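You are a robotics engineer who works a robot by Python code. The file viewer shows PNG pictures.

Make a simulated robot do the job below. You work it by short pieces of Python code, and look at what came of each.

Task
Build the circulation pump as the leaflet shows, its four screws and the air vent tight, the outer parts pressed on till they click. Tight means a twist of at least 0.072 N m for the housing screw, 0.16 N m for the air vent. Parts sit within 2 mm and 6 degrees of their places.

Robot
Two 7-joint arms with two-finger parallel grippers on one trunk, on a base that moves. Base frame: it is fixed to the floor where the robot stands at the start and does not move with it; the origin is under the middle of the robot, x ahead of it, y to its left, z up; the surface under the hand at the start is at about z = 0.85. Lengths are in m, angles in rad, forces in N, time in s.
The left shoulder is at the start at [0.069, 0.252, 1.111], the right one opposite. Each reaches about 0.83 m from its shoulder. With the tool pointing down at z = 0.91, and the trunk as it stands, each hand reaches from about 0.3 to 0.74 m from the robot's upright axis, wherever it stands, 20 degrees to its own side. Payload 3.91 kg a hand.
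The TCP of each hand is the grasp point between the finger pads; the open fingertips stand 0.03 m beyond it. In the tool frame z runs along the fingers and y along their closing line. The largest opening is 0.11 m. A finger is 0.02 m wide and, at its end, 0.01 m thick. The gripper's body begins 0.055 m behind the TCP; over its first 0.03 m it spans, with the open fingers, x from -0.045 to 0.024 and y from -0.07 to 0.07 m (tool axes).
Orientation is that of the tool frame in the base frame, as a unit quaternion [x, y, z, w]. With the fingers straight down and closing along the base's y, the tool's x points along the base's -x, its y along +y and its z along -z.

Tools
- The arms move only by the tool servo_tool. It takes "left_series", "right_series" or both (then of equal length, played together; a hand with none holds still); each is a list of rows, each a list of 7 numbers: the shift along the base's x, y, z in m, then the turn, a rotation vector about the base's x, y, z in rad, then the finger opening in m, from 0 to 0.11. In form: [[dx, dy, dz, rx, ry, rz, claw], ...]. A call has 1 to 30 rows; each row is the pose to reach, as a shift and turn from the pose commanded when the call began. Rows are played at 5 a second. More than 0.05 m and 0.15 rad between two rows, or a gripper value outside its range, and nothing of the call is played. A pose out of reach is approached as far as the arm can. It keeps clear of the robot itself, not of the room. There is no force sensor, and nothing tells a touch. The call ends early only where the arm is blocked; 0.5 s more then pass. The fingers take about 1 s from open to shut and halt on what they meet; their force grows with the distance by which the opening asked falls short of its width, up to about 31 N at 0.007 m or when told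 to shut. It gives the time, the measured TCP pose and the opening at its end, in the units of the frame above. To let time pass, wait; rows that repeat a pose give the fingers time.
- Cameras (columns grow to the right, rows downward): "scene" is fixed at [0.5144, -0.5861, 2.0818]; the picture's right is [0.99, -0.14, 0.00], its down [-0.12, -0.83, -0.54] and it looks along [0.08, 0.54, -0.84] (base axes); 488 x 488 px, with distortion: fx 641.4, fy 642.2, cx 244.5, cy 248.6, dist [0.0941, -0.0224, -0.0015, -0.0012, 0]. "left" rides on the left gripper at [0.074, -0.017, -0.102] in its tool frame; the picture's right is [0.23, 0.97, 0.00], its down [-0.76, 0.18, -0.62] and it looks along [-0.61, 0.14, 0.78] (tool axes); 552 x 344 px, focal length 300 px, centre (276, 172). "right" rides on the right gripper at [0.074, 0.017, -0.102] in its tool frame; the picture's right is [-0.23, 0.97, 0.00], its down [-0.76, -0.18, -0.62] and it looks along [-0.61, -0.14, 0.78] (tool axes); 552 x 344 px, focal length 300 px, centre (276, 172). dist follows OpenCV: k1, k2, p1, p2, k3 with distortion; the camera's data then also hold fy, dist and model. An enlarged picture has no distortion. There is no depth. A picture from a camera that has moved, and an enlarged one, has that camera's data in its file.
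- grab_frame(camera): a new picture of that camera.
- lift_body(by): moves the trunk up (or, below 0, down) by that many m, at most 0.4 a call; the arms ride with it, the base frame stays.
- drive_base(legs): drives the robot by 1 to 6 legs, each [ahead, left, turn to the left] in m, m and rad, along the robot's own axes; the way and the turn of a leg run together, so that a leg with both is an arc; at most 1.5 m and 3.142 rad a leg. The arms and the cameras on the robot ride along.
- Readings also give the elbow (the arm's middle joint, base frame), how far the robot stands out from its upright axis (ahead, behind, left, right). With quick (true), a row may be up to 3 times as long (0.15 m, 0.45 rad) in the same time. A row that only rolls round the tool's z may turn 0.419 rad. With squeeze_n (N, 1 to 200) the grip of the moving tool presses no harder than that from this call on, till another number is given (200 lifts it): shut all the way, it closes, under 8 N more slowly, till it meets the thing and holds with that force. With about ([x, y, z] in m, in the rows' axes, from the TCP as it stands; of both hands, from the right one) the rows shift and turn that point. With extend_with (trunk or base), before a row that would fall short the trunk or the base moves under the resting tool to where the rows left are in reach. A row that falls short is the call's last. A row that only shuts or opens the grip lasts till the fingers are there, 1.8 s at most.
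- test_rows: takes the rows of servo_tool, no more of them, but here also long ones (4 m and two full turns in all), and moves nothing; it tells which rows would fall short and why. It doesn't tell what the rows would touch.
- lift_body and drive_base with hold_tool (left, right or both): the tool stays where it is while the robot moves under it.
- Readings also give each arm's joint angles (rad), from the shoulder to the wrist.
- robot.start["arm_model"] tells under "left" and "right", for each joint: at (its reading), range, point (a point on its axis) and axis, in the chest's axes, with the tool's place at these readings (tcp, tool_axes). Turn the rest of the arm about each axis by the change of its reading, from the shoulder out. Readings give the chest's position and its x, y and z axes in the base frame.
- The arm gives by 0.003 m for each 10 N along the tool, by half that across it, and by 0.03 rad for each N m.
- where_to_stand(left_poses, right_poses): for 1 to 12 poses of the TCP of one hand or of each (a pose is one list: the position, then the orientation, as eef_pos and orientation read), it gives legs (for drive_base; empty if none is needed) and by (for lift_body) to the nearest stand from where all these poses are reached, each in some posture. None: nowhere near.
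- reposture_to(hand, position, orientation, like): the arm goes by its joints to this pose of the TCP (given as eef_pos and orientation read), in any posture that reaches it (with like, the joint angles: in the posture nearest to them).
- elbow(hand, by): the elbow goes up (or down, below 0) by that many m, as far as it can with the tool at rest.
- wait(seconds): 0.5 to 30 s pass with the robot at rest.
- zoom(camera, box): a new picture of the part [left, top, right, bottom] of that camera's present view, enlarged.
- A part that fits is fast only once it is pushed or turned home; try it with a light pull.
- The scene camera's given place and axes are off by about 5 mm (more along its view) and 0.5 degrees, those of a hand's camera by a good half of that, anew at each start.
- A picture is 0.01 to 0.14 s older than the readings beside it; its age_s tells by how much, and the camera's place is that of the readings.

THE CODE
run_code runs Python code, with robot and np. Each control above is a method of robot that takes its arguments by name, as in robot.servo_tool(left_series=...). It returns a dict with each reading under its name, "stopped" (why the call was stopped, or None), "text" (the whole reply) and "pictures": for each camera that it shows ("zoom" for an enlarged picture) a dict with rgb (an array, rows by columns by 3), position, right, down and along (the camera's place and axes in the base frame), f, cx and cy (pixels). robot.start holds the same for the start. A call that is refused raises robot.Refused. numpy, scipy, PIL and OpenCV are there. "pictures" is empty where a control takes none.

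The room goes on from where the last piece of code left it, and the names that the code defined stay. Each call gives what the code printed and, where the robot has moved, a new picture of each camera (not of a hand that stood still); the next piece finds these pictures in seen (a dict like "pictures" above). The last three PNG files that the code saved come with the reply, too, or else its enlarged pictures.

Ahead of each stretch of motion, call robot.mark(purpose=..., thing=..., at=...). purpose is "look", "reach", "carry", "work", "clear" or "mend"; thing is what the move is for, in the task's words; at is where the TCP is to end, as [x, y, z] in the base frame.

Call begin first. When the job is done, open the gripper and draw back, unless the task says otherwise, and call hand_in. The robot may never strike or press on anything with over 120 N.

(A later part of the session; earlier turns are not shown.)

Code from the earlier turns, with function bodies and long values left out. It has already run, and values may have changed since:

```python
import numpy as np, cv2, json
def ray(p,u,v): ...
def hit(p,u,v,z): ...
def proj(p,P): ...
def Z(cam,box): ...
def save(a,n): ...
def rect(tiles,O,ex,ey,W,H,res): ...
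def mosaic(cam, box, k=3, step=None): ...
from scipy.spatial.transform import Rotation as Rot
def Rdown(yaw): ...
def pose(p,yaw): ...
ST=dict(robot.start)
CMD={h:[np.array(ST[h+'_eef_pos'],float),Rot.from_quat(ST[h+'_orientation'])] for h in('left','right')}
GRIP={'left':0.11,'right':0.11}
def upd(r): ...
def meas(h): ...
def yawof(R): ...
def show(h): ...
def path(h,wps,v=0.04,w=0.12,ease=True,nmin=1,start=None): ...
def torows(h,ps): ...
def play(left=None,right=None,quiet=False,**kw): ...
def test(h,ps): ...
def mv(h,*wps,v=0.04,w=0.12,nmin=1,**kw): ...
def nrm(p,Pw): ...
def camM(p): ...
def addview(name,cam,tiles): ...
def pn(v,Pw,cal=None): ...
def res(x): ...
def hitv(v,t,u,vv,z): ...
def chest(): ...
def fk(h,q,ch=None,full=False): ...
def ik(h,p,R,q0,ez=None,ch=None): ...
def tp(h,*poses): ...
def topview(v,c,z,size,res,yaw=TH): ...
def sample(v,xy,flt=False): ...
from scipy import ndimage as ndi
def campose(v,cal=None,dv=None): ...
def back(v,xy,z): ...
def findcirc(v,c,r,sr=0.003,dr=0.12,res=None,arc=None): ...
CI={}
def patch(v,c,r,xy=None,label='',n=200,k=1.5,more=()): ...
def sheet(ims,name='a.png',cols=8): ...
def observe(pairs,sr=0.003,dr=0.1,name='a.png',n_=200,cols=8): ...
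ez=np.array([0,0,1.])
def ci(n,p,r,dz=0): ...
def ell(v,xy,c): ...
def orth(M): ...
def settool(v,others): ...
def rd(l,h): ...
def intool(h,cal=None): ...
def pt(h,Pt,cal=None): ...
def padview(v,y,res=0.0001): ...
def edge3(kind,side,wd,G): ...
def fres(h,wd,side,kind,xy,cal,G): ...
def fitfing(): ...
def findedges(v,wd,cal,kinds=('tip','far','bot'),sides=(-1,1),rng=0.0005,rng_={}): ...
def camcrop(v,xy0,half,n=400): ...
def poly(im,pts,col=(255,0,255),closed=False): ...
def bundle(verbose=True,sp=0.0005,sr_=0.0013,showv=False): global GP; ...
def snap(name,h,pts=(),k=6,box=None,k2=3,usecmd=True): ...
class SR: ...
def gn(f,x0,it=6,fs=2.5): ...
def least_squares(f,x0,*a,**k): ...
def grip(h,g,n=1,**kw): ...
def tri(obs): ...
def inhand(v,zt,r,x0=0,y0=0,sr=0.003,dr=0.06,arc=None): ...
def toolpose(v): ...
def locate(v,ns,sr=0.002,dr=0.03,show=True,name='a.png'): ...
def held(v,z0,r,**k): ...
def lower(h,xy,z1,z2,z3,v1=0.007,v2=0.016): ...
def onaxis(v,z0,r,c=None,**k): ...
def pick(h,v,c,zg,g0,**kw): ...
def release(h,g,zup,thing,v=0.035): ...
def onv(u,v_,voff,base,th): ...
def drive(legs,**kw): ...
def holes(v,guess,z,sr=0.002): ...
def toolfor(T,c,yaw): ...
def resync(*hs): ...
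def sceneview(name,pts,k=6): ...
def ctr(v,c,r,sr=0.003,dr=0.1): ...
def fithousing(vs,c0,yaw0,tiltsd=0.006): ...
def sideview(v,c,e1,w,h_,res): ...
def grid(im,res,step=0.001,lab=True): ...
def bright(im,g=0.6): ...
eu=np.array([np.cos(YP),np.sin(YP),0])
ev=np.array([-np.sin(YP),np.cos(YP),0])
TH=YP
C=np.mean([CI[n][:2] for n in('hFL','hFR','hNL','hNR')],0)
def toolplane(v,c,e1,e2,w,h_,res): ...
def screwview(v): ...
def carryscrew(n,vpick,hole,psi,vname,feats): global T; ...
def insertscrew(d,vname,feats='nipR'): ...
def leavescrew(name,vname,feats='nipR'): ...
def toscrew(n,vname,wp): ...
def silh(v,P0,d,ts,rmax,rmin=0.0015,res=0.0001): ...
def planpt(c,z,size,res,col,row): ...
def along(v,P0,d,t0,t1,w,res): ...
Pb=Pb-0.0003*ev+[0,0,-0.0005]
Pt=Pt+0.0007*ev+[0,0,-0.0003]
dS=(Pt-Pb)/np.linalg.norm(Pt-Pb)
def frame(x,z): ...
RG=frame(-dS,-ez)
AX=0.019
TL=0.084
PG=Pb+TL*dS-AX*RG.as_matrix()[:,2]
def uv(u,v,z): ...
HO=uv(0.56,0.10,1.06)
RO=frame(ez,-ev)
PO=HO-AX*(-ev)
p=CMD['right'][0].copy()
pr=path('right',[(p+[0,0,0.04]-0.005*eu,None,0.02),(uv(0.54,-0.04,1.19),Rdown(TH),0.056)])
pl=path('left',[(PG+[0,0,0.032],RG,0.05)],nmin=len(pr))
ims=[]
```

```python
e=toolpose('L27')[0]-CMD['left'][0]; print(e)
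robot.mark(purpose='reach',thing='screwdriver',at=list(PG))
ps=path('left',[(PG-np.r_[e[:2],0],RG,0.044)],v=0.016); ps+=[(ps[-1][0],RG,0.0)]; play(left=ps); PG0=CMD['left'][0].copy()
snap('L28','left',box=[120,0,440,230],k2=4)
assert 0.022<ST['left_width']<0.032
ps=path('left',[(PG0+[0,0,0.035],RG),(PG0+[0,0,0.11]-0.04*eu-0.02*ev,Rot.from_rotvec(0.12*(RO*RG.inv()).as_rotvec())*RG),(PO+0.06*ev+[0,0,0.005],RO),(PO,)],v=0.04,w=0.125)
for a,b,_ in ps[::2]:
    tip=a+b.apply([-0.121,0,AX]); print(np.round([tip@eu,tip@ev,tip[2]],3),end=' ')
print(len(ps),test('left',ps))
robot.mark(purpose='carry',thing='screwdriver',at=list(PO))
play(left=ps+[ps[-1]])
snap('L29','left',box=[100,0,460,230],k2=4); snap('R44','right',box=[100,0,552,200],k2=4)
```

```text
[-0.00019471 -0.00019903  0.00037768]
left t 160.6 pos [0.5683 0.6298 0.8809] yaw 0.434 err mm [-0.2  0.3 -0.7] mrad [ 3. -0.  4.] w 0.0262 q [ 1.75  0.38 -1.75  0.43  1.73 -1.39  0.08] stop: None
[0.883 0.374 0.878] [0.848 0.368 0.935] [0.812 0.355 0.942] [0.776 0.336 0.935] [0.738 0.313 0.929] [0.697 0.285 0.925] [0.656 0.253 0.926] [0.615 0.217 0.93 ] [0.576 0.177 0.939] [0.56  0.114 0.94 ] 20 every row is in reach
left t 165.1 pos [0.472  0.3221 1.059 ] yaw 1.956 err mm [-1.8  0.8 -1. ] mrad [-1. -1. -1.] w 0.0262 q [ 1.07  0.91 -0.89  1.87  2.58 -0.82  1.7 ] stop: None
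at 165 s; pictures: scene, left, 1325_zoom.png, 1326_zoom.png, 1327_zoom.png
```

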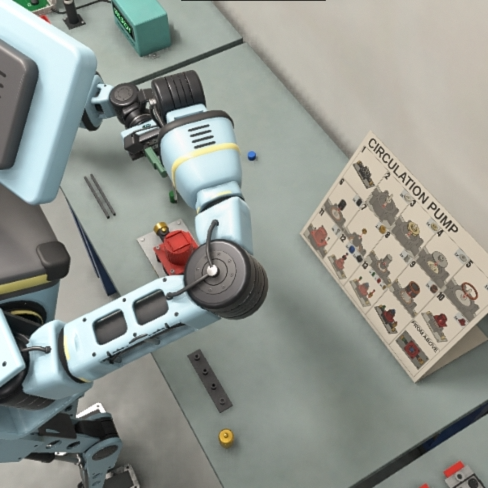

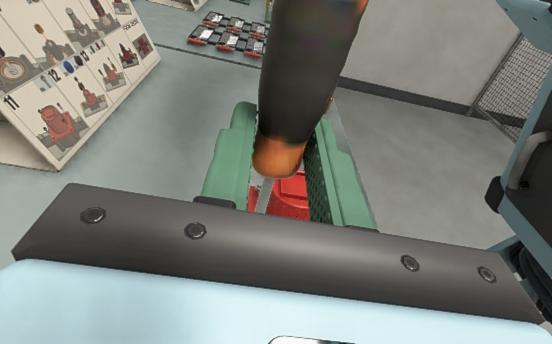

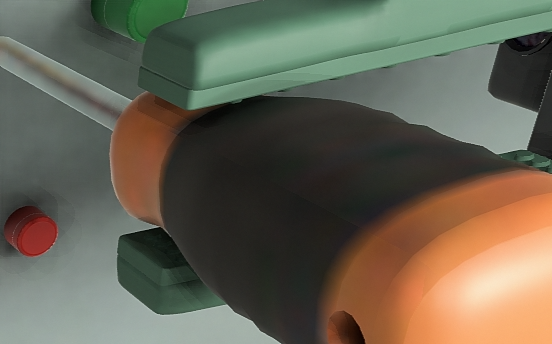

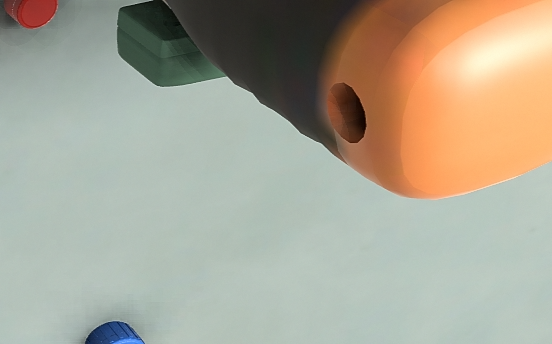

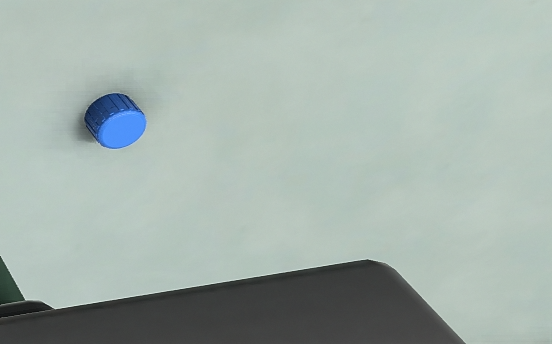

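```python
pL,RL=toolpose('L29'); print(pL-CMD['left'][0],(RL*CMD['left'][1].inv()).as_rotvec()); print(toolpose('R44')[0]-CMD['right'][0])
B0=pL+RL.apply([TL,0,AX]); d0=RL.apply([-1,0,0])
p28,R28=toolpose('L28')
ims=[along('L29',B0,d0,-0.012,0.212,0.05,0.00014),along('L28',p28+R28.apply([TL,0,AX]),R28.apply([-1,0,0]),-0.012,0.212,0.05,0.00014),along('R44',B0,d0,-0.012,0.212,0.05,0.00014)]
save(np.vstack(ims),'a.png'); save(robot.grab_frame(camera='right')['pictures']['right']['rgb'],'b.png')
for v in('L29','R44'):
    n=np.cross(d0,B0+0.1*d0-campose(v)[0]); n/=np.linalg.norm(n); print(v,'picture down = u,v',n@eu,n@ev)
```

```text
[-0.00070949  0.00069547 -0.00048705] [-0.00041684 -0.0004289  -0.00139312]
[-0.00035125 -0.00024263  0.00025488]
L29 picture down = u,v -0.9884756192800256 0.15137981287051372
R44 picture down = u,v 0.802235102188952 -0.597008015852877
at 165 s; pictures: a.png, b.png
```

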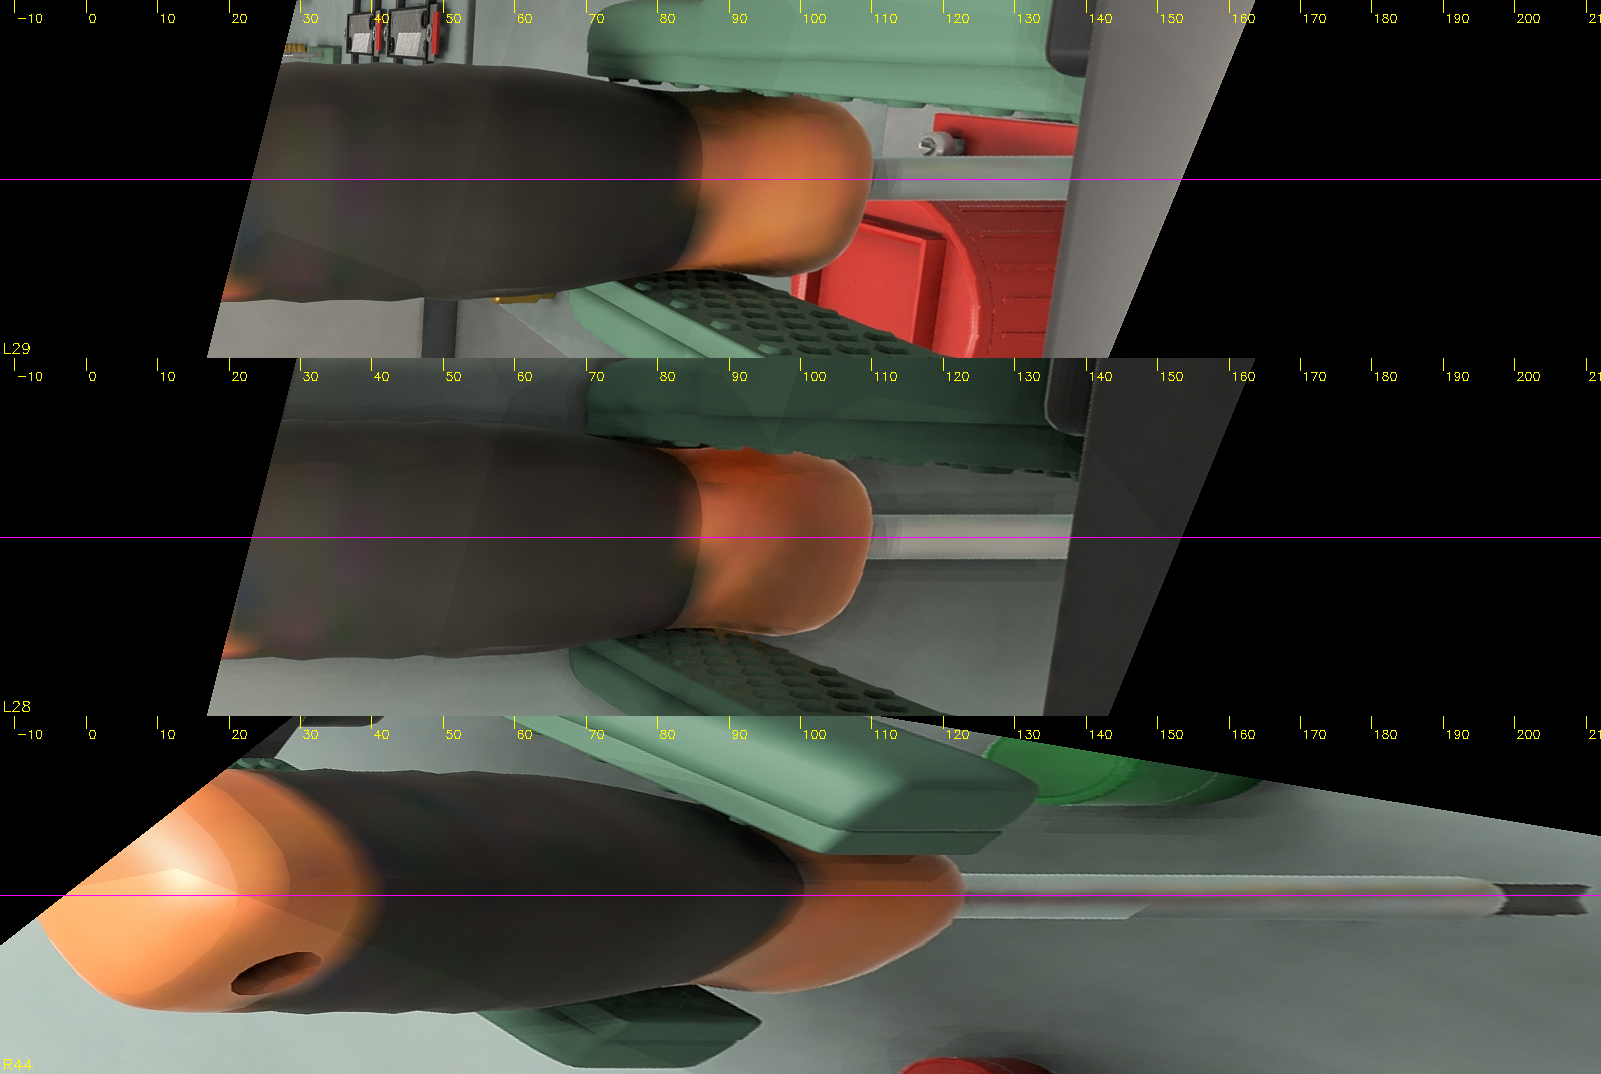

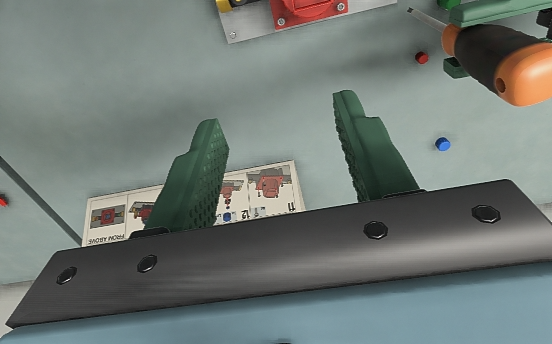

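```python
eR=np.array([-0.0005,-0.0005,0.0004]); G0=B0+0.027*d0-0.00045*eu
RRh=Rot.from_rotvec(-0.005*ev)*Rdown(TH); print(RRh.as_matrix()[:,2]@eu)
ps=path('right',[(G0+[0,0,0.07]-0.02*ev-eR,RRh,0.052),(G0+[0,0,0.055]-eR,),(G0-eR,None,0.048)],v=0.03); print(test('right',ps))
robot.mark(purpose='reach',thing='screwdriver handle (hand-over)',at=list(G0))
play(right=ps+[ps[-1]])
snap('R45','right',box=[140,0,420,230],k2=4); snap('L30','left',box=[100,0,460,230],k2=4)
pR,RR=toolpose('R45')
ims=[along('R45',pR+RR.apply([0,0,-0.027]),RR.apply([0,0,1]),-0.012,0.212,0.06,0.00014),along('L30',B0,d0,-0.012,0.212,0.06,0.00014)]
save(np.vstack(ims),'a.png'); print(pR-G0)
```

```text
0.00499997916669271
every row is in reach
right t 167.2 pos [0.48   0.3039 1.1167] yaw 0.384 err mm [-0.3 -0.9  0.6] mrad [ 2. -5. -2.] w 0.0485 q [ 2.2  -0.07 -1.6   1.32 -1.29  1.59 -1.74] stop: None
[ 1.10775910e-04  2.62957367e-04 -1.26394029e-06]
at 167 s; pictures: scene, right, left, a.png
```

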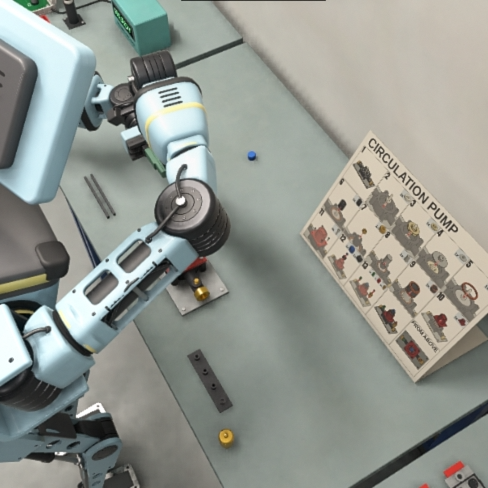

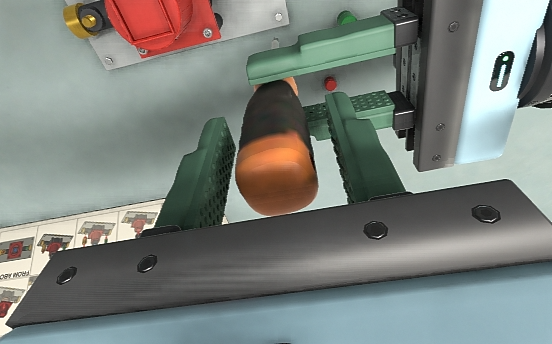

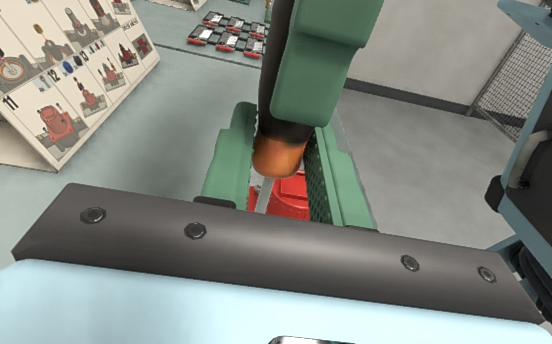

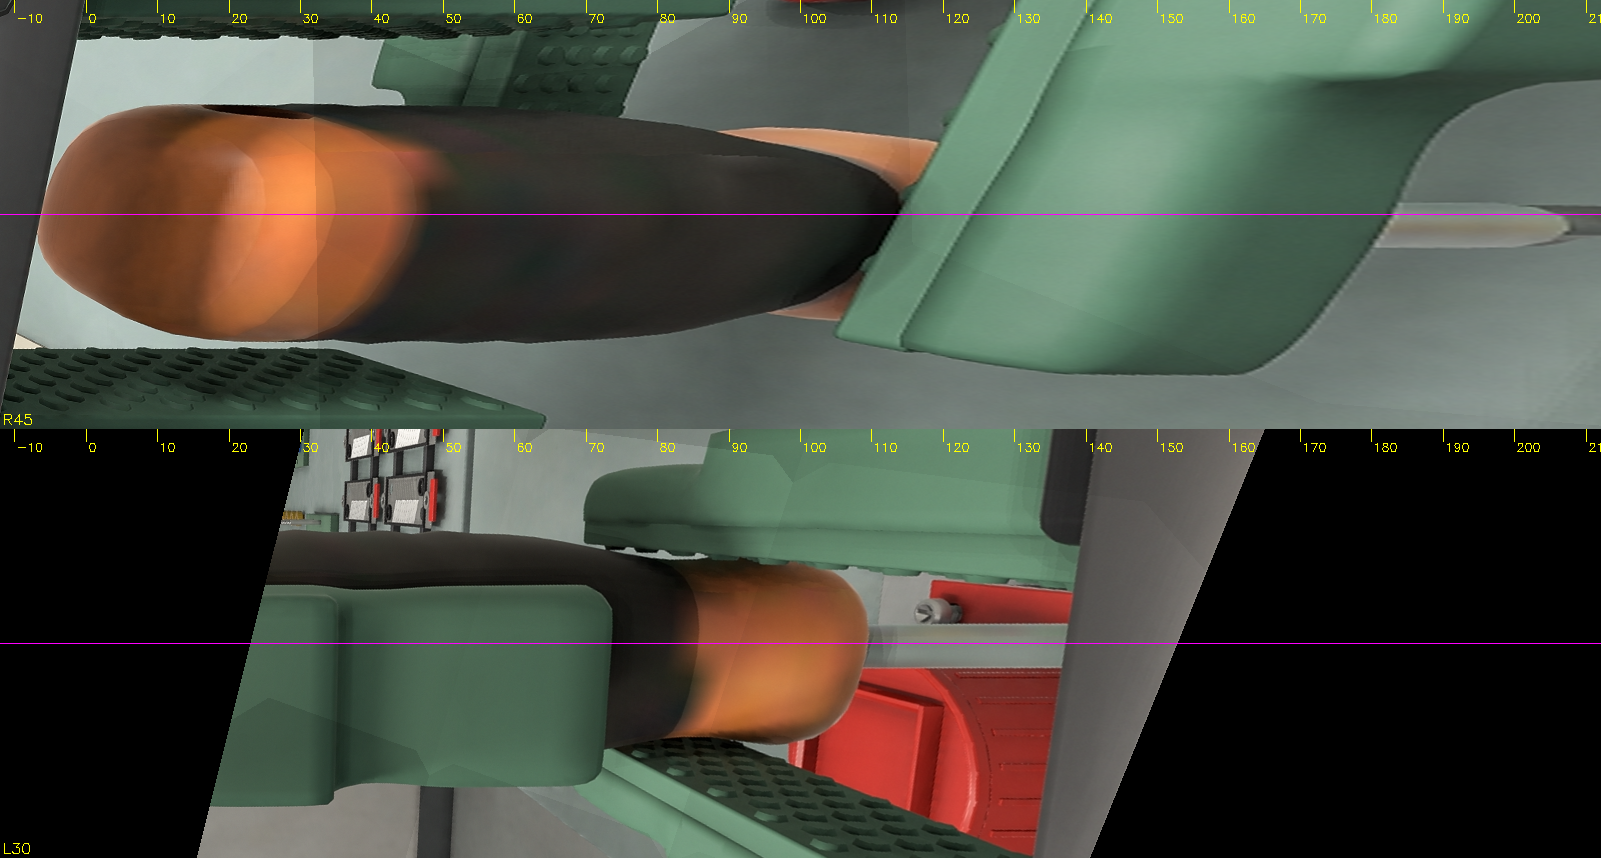

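```python
p=CMD['right'][0]-0.0011*ev-0.0005*eu; R=CMD['right'][1]
play(right=[(p,R,0.044),(p,R,0.0)])
HR0=(CMD['right'][0].copy(),CMD['right'][1]); HL0=(CMD['left'][0].copy(),CMD['left'][1])
assert 0.029<ST['right_width']<0.035
snap('R46','right',box=[140,0,420,230],k2=4)
p=CMD['left'][0].copy(); R=CMD['left'][1]
robot.mark(purpose='clear',thing='screwdriver (left hand lets go)',at=list(p+0.075*ev))
ps=[(p,R,0.045)]; ps+=path('left',[(p+0.075*ev,None,0.06)],start=ps[-1]); play(left=ps)
snap('R47','right',pts=[HO-[0,0,0.118]],box=[140,0,420,230],k2=4); snap('L31','left',box=[100,0,460,230],k2=4)
pR,RR=toolpose('R47')
ims=[along(v,pR+RR.apply([0,0,-0.027]),RR.apply([0,0,1]),-0.012,0.232,0.05,0.00015) for v in('R47','L31')]
save(np.vstack(ims),'a.png')
```

```text
right t 167.9 pos [0.4804 0.3034 1.1173] yaw 0.384 err mm [ 0.1 -0.2  1.2] mrad [ 4.  4. -2.] w 0.0291 q [ 2.2  -0.07 -1.6   1.32 -1.29  1.59 -1.74] stop: None
left t 169.7 pos [0.4435 0.3906 1.0596] yaw 1.955 err mm [-2.  -0.2 -0.4] mrad [ 0.  0. -2.] w 0.0595 q [ 0.88  0.97 -0.61  1.81  2.57 -1.04  1.72] stop: None
at 170 s; pictures: scene, right, left, a.png
```

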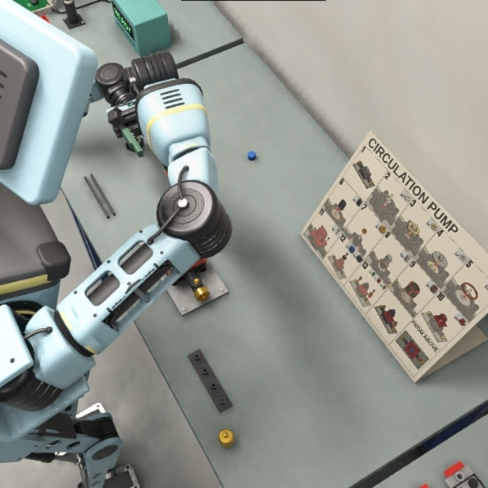

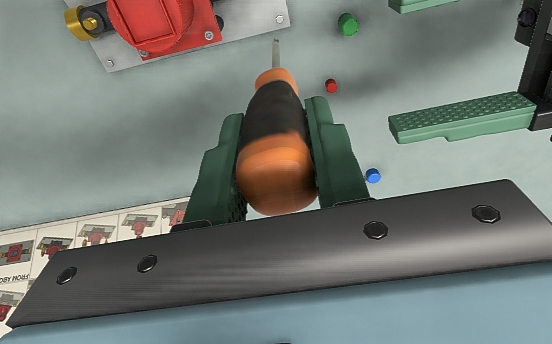

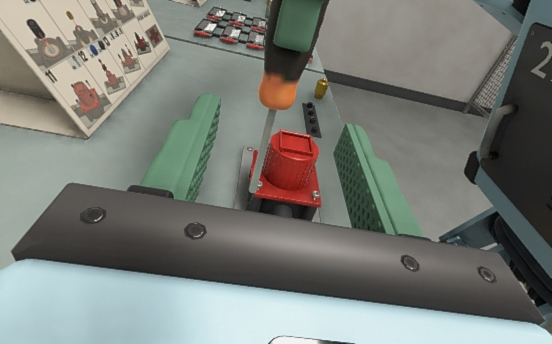

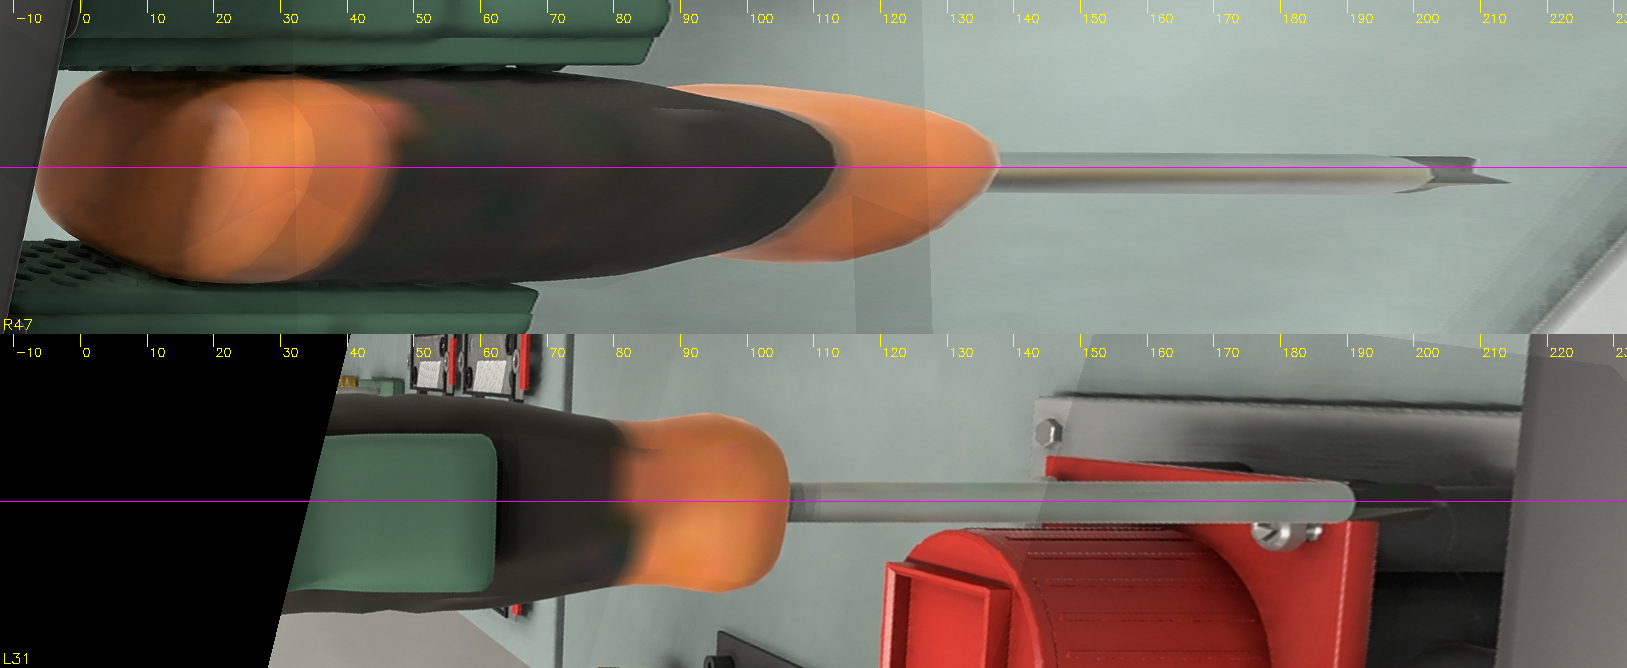

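```python
tipw=pR+RR.apply([0,0,0.177])
snap('L31','left',pts=[tipw],box=[100,0,460,230],k2=3)
locate('L31','nipR',show=False) if False else None
im1=grid(bright(toolplane('R47',[0,0,0.177],[0,-1,0],[1,0,0],0.016,0.016,0.00002),0.6),0.00002)
o=campose('L31')[0]; n=np.cross(tipw-o,ez); n/=np.linalg.norm(n)
im2=grid(bright(sideview('L31',tipw+[0,0,0.006],n,0.016,0.032,0.00004),0.45),0.00004)
save(np.hstack([im1,im2]),'a.png'); print(n@eu,n@ev)
```

```text
-0.9956395738634556 0.0932836478542554
at 170 s; pictures: a.png
```

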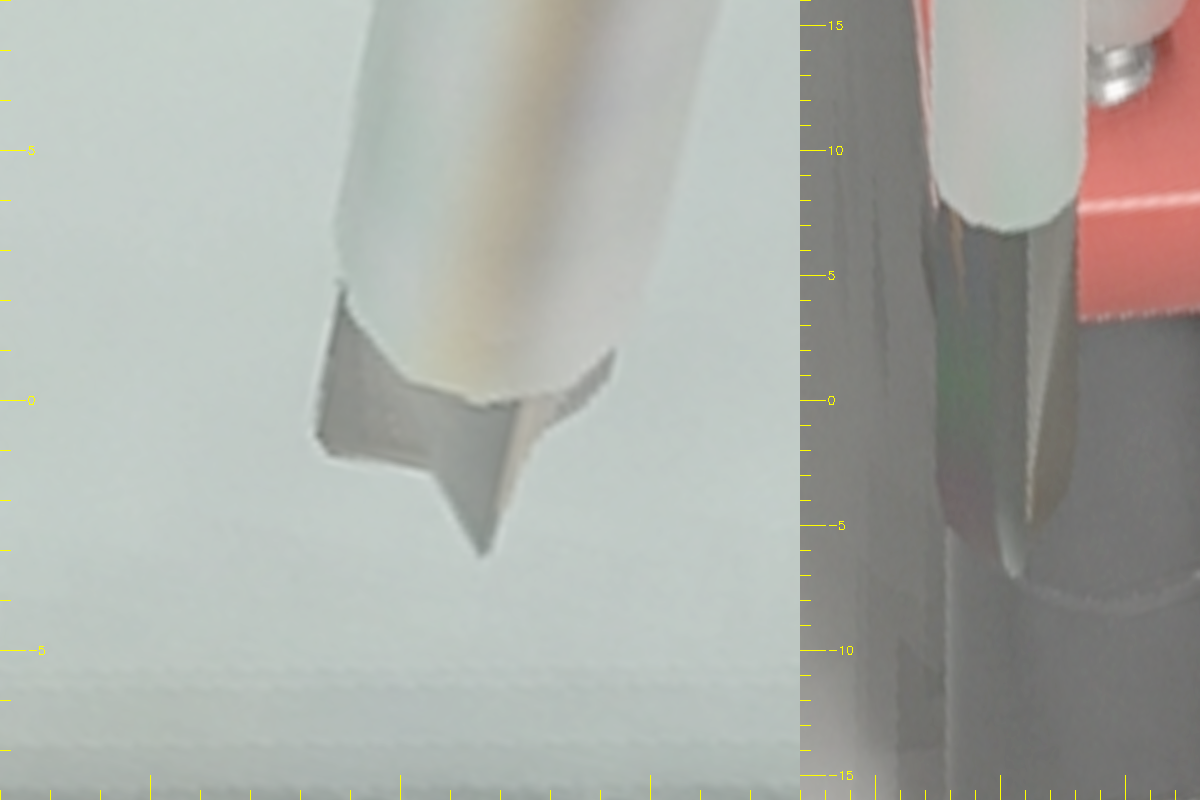

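```python
TIP=np.array([0.0004,-0.001,0.177])
def drvpose(c,psi): R=Rdown(TH+psi); return np.array(c)-R.apply(TIP)-eR,R
SC={n:np.r_[CI['h'+n][:2],0.9085] for n in('FL','FR','NL','NR')}
p,R=drvpose(SC['FL']+[0,0,0.006],np.radians(3))
ps=path('right',[(p+[0,0,0.012]+0.006*ev,R),(p,)],v=0.025)
robot.mark(purpose='work',thing='housing screw far left',at=list(p))
play(right=ps+[ps[-1]])
def look2(n,tag,left=True,zc=0.9085):
    c=np.r_[SC[n][:2],zc]; snap('Rs'+tag,'right',pts=[c,CI['nipR'][:3]],k=6); ims=[]
    ims.append(grid(bright(topview('Rs'+tag,c,zc,0.028,0.00005),0.7),0.00005))
    if left:
        snap('Ls'+tag,'left',pts=[c],k=6); o=campose('Ls'+tag)[0]; nn=np.cross(c-o,ez); nn/=np.linalg.norm(nn)
        ims.append(grid(bright(sideview('Ls'+tag,c,nn,0.028,0.028,0.00005),0.7),0.00005))
    sceneview('Ss'+tag,[c]); o=campose('Ss'+tag)[0]; nn=np.cross(c-o,ez); nn/=np.linalg.norm(nn)
    ims.append(grid(bright(sideview('Ss'+tag,c,nn,0.028,0.028,0.00005),0.7),0.00005))
    return np.hstack([i[:560,:560] for i in ims])
save(look2('FL','1'),'a.png')
ab=list(map(float,CMD['right'][1].apply(TIP)))
rows=[[0,0,0,0,0,-0.4*k,0] for k in range(1,12)]
print(robot.test_rows(right_series=rows)['text']); print(robot.test_rows(right_series=rows,about=ab)['text'])
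print(ST.get("right joints allow a turn about the tool's z of"),[k for k in ST if 'allow' in k])
```

```text
right t 171.0 pos [0.493  0.241  1.0909] yaw 0.441 err mm [-0.7  0.8 -0.2] mrad [-1. -4.  3.] w 0.0291 q [ 2.19  0.13 -1.62  1.6  -1.31  1.55 -1.74] stop: None
every row is in reach
every row is in reach
[5.236, -1.222] ["right joints allow a turn about the tool's z of", "left joints allow a turn about the tool's z of"]
at 171 s; pictures: scene, right, left, a.png
```

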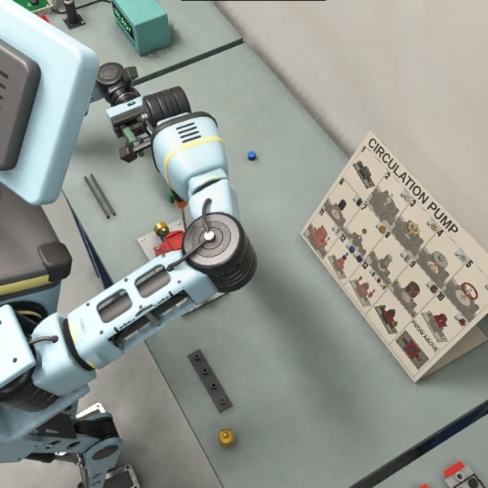

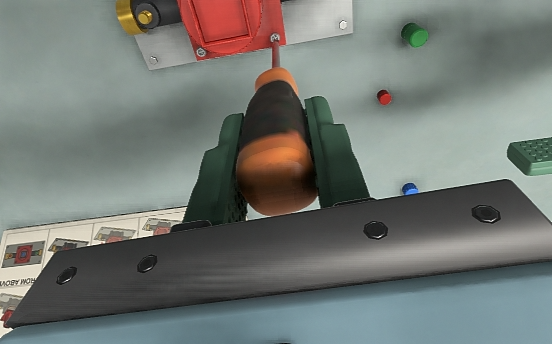

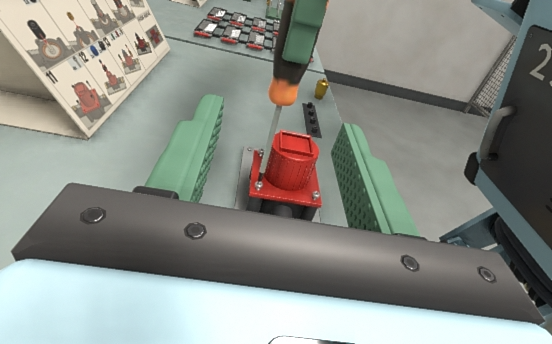

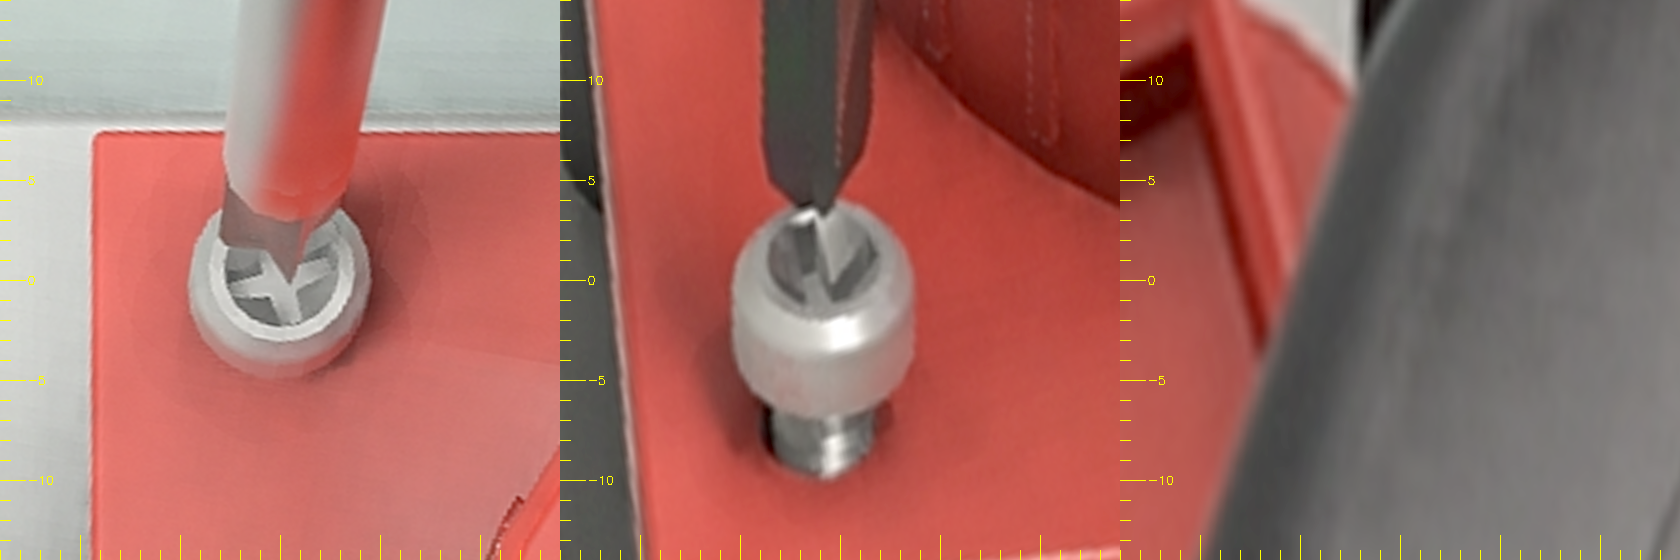

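```python
p=CMD['right'][0]-0.0003*eu-0.0002*ev; R=CMD['right'][1]
play(right=[(p-[0,0,d],R,0) for d in(0.0015,0.0035,0.0055,0.0072,0.0072)])
save(look2('FL','2'),'a.png')
```

```text
right t 172.1 pos [0.4931 0.2396 1.0853] yaw 0.441 err mm [-0.4 -0.3  1.4] mrad [-1. -4.  3.] w 0.0291 q [ 2.18  0.14 -1.63  1.61 -1.32  1.54 -1.73] stop: None
at 172 s; pictures: scene, right, left, a.png
```

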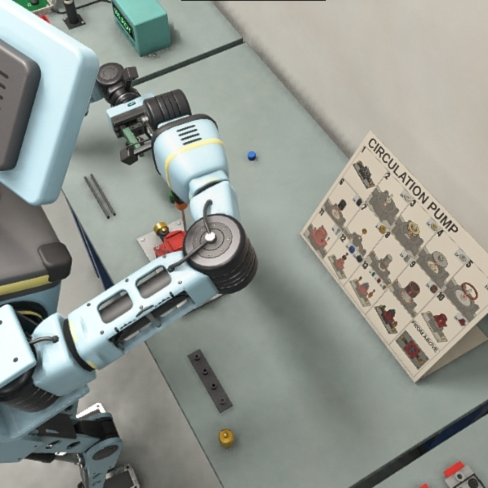

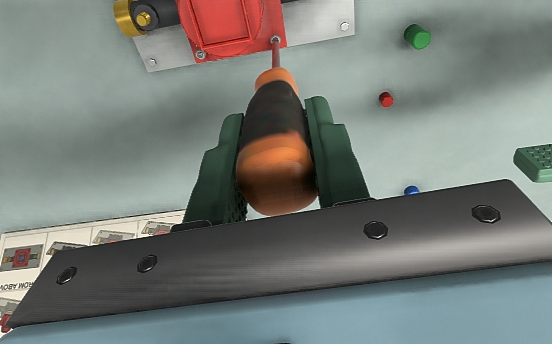

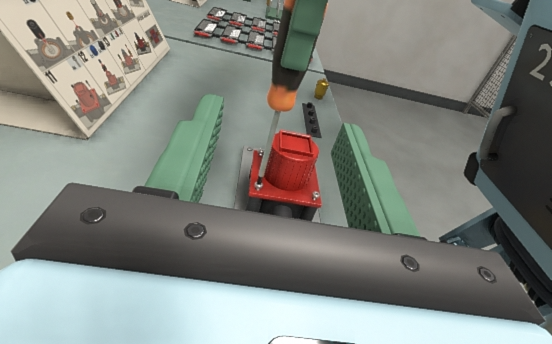

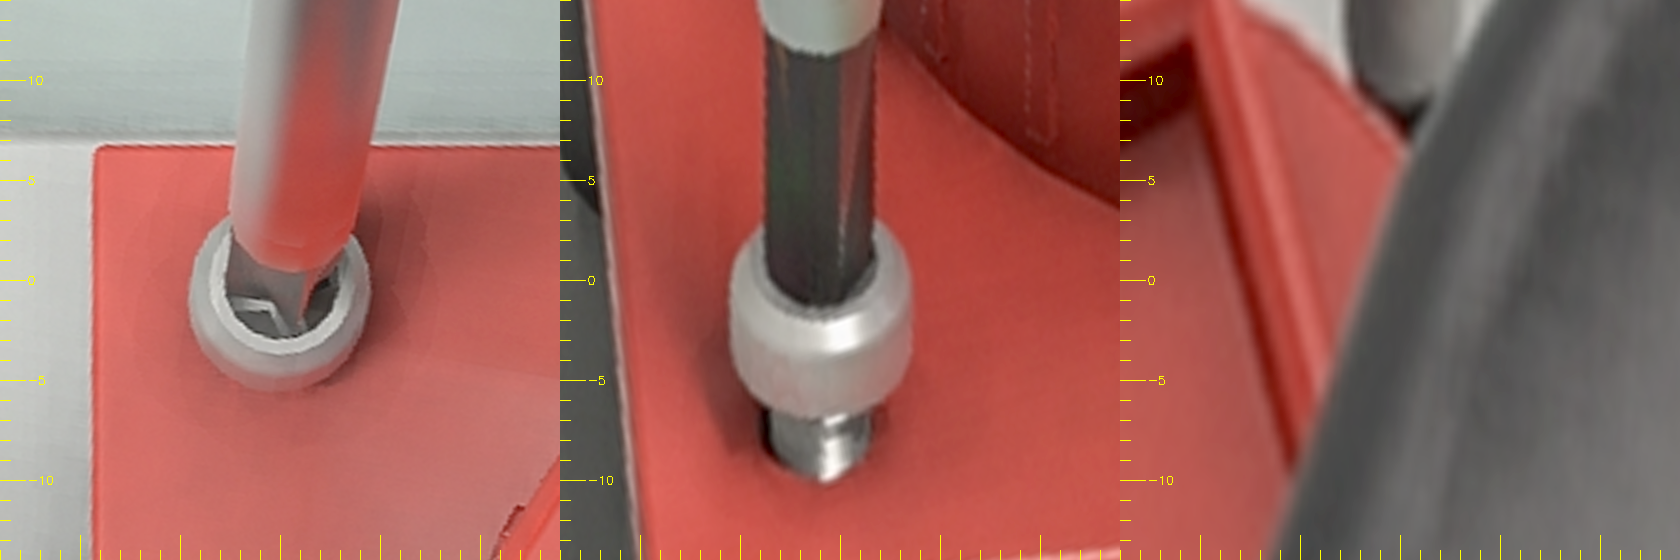

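```python
TIP=np.array([0.0004,-0.001,0.1805])
def roll(h,ang,dz=0.0,about=TIP,step=0.40,pre=None,quiet=False,g=None,**kw):
    """turn about the vertical through the tool point 'about' by ang (rad, + is anticlockwise from above), sinking dz"""
    p,R=CMD[h]; a=R.apply(about); n=int(np.ceil(abs(ang)/step+0.9)); w=np.ones(n); w[0]=0.6; w[-1]=0.5
    s=np.cumsum(w)/w.sum(); g=GRIP[h] if g is None else g
    rows=[[0,0,float(-dz*f),0,0,float(ang*f),g] for f in s]
    r=upd(robot.servo_tool(**{h+'_series':rows},about=list(map(float,a)),**kw))
    Rz=Rot.from_euler('z',ang); CMD[h]=[p+a-Rz.apply(a)-[0,0,dz],Rz*R]; GRIP[h]=g
    if r['stopped']: print('STOPPED',r['text'])
    if not quiet: show(h)
    return r
try: roll('right',-2.4,dz=0.0012)
except robot.Refused as ex: print('refused',ex)
save(look2('FL','3'),'a.png')
```

```text
right t 174.0 pos [0.4927 0.2379 1.0841] yaw -1.965 err mm [-1.6 -0.2  1.4] mrad [-1. -6. -4.] w 0.0291 q [ 2.35  0.11 -1.84  1.62 -1.14  1.35  0.61] stop: None
at 174 s; pictures: scene, right, left, a.png
```

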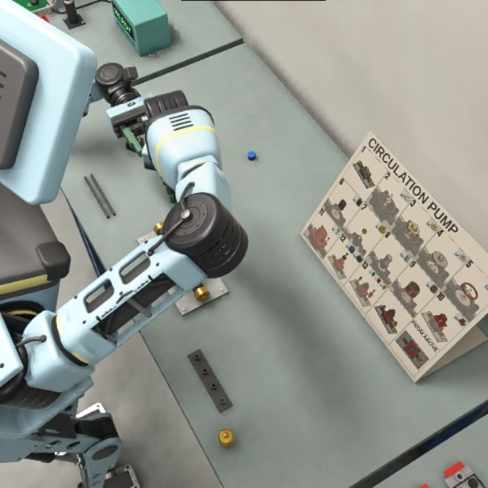

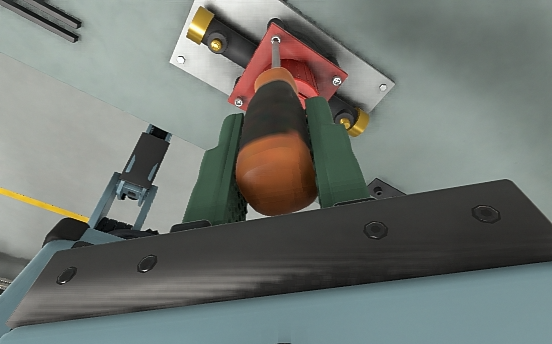

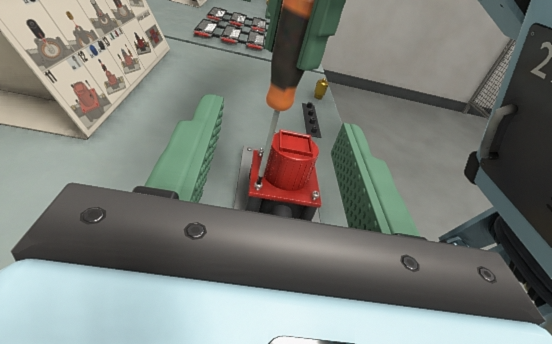

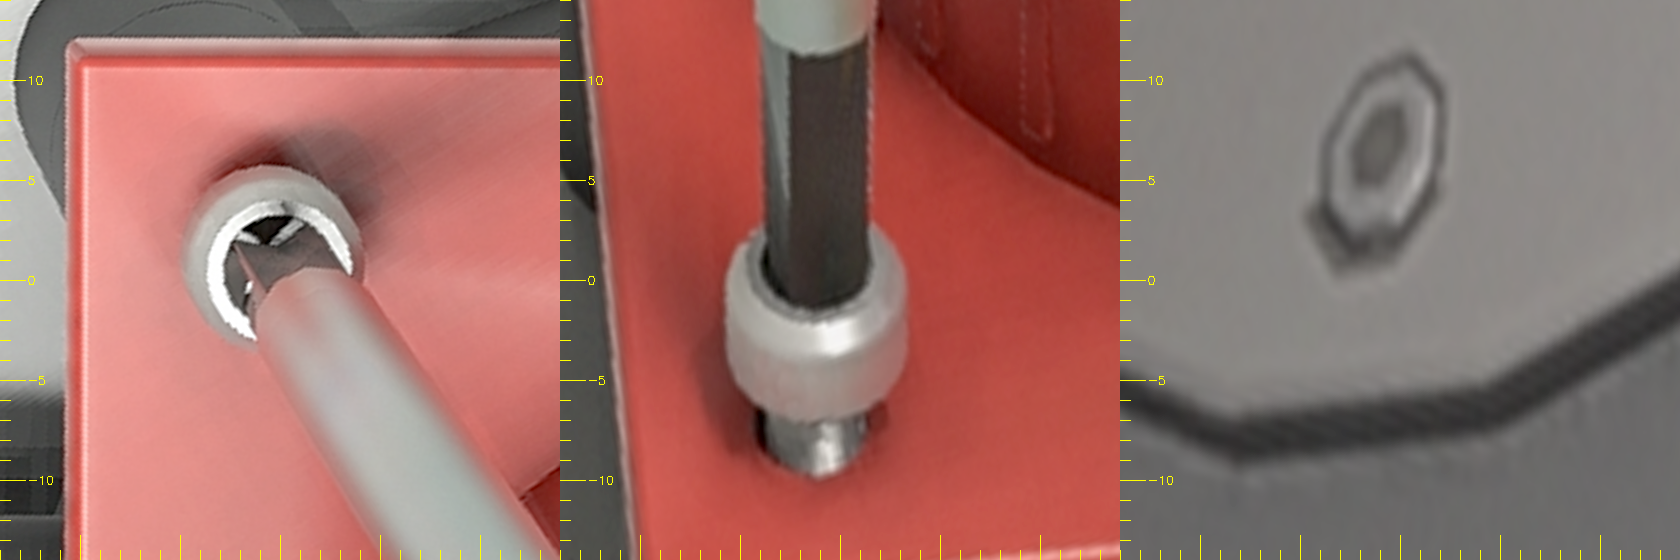

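```python
import datetime; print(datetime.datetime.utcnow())
PSI=np.radians(3)-2.4
def prof(ang,step=0.412):
    n=max(2,int(np.ceil((abs(ang)-0.58)/step))+2) if abs(ang)>0.6 else 2
    w=np.ones(n); 
    if n>2: w[0]=w[-1]=0.7
    return np.cumsum(w)/w.sum()
def cycle(back,fwd,feed,lift=0.0075,h='right',quiet=False,**kw):
    """lift the tip, turn back by 'back', set it in again, turn clockwise by 'fwd' sinking 'feed'"""
    global PSI
    p,R=CMD[h]; a=R.apply(TIP); g=GRIP[h]; rows=[]
    if back:
        rows+=[(0.55*lift,0),(lift,0)]+[(lift,back*f) for f in prof(back)]+[(0.55*lift,back),(0.15*lift,back),(0,back)]
    if fwd: rows+=[(-feed*f,back-fwd*f) for f in prof(fwd)]
    assert len(rows)<=30,len(rows)
    r=upd(robot.servo_tool(**{h+'_series':[[0,0,float(z),0,0,float(t),g] for z,t in rows]},about=list(map(float,a)),**kw))
    z,t=rows[-1]; Rz=Rot.from_euler('z',t); CMD[h]=[p+a-Rz.apply(a)+[0,0,z],Rz*R]; PSI+=t
    if r['stopped']: print('STOPPED',r['text'])
    if not quiet: show(h)
    return r
def sidepic(n,tag,zc=0.9085,cam='left'):
    c=np.r_[SC[n][:2],zc]; v='Ls'+tag
    if cam=='left': snap(v,'left',pts=[c],k=6)
    else: sceneview(v,[c])
    o=campose(v)[0]; nn=np.cross(c-o,ez); nn/=np.linalg.norm(nn)
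    im=grid(bright(sideview(v,c,nn,0.02,0.03,0.00005),0.7),0.00005)[:600,:400].copy(); cv2.putText(im,tag,(150,20),0,0.6,(255,255,0),1); return im
robot.mark(purpose='work',thing='housing screw far left',at=list(CMD['right'][0]))
cycle(0,PSI-np.radians(-240),0.0003); ims=[sidepic('FL','4')]
B=np.radians(274)
for k in range(2):
    r=cycle(B,B,0.0006); ims.append(sidepic('FL','5%d'%k))
    if r['stopped']: break
sheet(ims)
```

```text
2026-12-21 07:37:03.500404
right t 175.6 pos [0.4911 0.2372 1.0857] yaw 2.480 err mm [-1.5 -1.1  3.3] mrad [ 4. -6. -1.] w 0.0291 q [ 2.57  0.02 -2.09  1.62 -0.88  1.14  2.31] stop: None
Traceback (most recent call last):
  File "code97", line 32, in <module>
    r=cycle(B,B,0.0006); ims.append(sidepic('FL','5%d'%k))
  File "code97", line 16, in cycle
    assert len(rows)<=30,len(rows)
           ^^^^^^^^^^^^^
AssertionError: 31
at 176 s; pictures: scene, right, left, 1432_zoom.png
```

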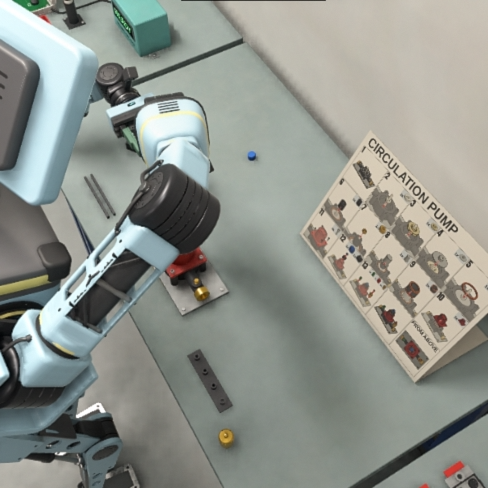

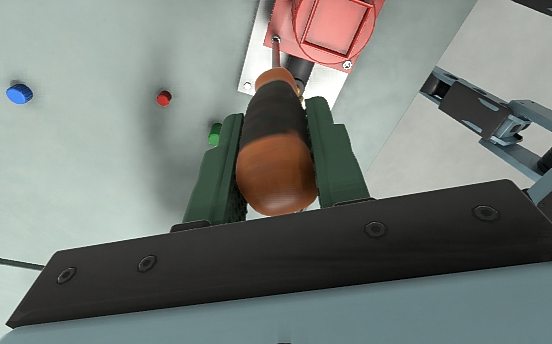

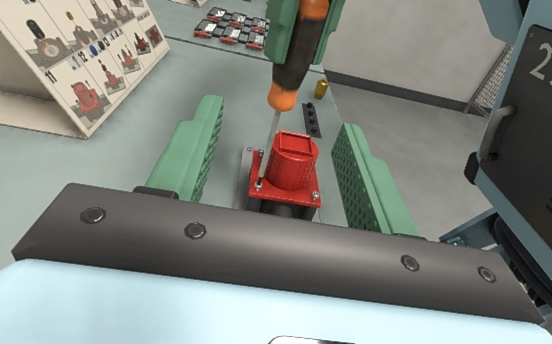

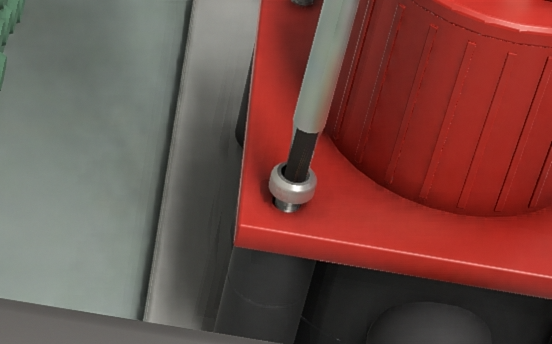

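```python
def prof(ang,step=0.415):
    n=max(2,int(np.ceil((abs(ang)-0.64)/step))+2) if abs(ang)>0.64 else 2
    w=np.ones(n)
    if n>2: w[0]=w[-1]=0.775
    return np.cumsum(w)/w.sum()
print(len(prof(B)),np.diff(prof(B)).max()*B)
for k in range(2):
    r=cycle(B,B,0.0006); ims.append(sidepic('FL','5%d'%k))
    if r['stopped']: break
sheet(ims)
```

```text
12 0.41404347623068977
right t 181.8 pos [0.4915 0.2372 1.0837] yaw 2.477 err mm [-1.1 -1.1  1.9] mrad [-0. -6. -4.] w 0.0291 q [ 2.55  0.04 -2.06  1.62 -0.92  1.16  2.34] stop: None
right t 188.0 pos [0.4913 0.2387 1.0845] yaw 2.478 err mm [-1.3  0.4  3.3] mrad [-2. -6. -3.] w 0.0291 q [ 2.52  0.05 -2.03  1.62 -0.96  1.19  2.36] stop: None
at 188 s; pictures: scene, left, a.png
```

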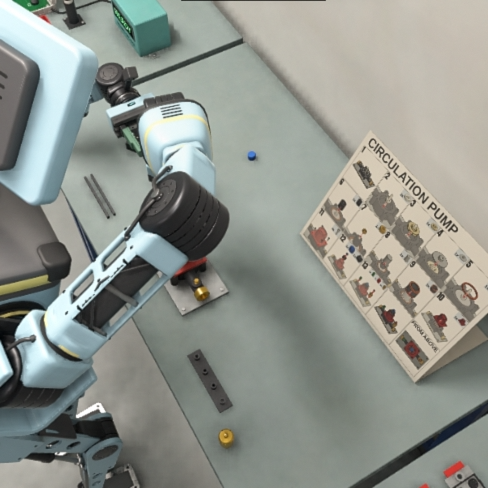

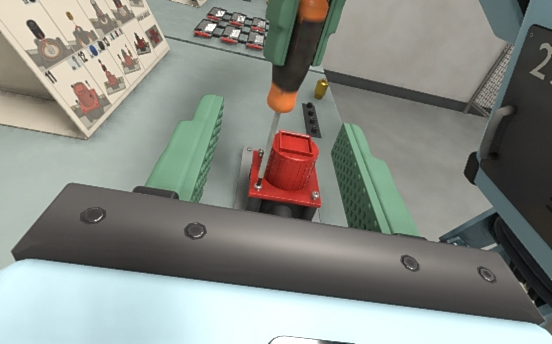

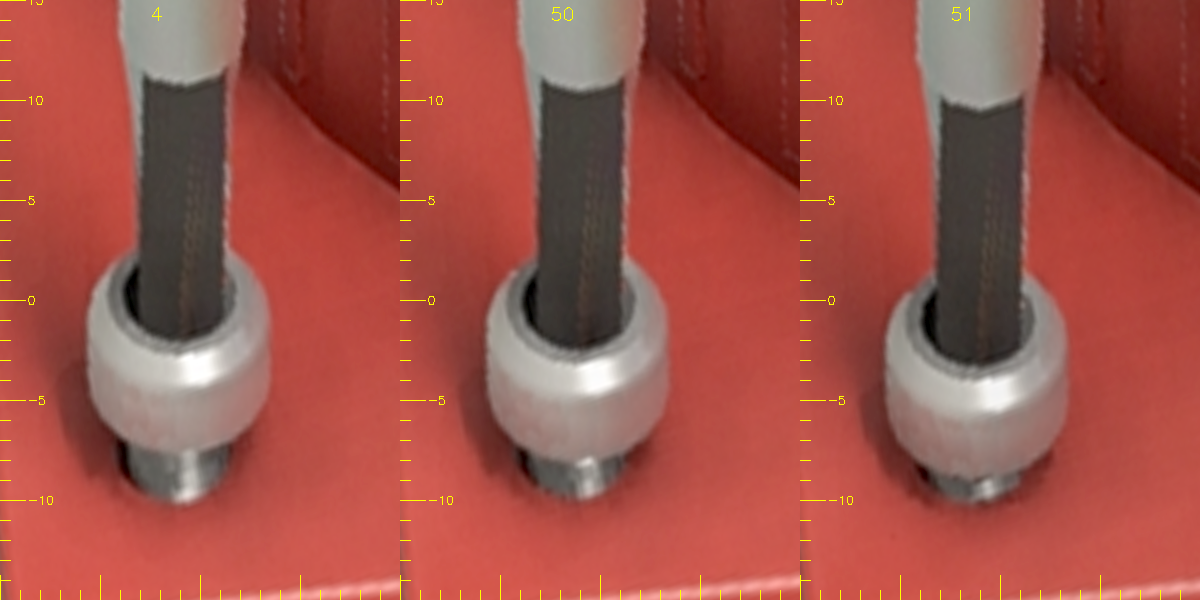

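```python
ims=ims[-1:]
for k in range(3):
    r=cycle(B,B,0.0006); ims.append(sidepic('FL','6%d'%k))
    if r['stopped']: break
sheet(ims)
```

```text
right t 194.3 pos [0.4923 0.2373 1.0826] yaw 2.477 err mm [-0.3 -1.   2. ] mrad [ 7.  2. -4.] w 0.0291 q [ 2.49  0.07 -2.    1.62 -0.98  1.21  2.37] stop: None
right t 200.4 pos [0.4914 0.2386 1.0818] yaw 2.480 err mm [-1.2  0.3  1.8] mrad [ 1. -3. -1.] w 0.0291 q [ 2.47  0.08 -1.97  1.62 -1.02  1.24  2.4 ] stop: None
right t 206.7 pos [0.492  0.2375 1.0824] yaw 2.475 err mm [-0.6 -0.8  3. ] mrad [ 5.  2. -6.] w 0.0291 q [ 2.39  0.1  -1.92  1.62 -1.08  1.27  2.42] stop: None
at 207 s; pictures: scene, left, a.png
```

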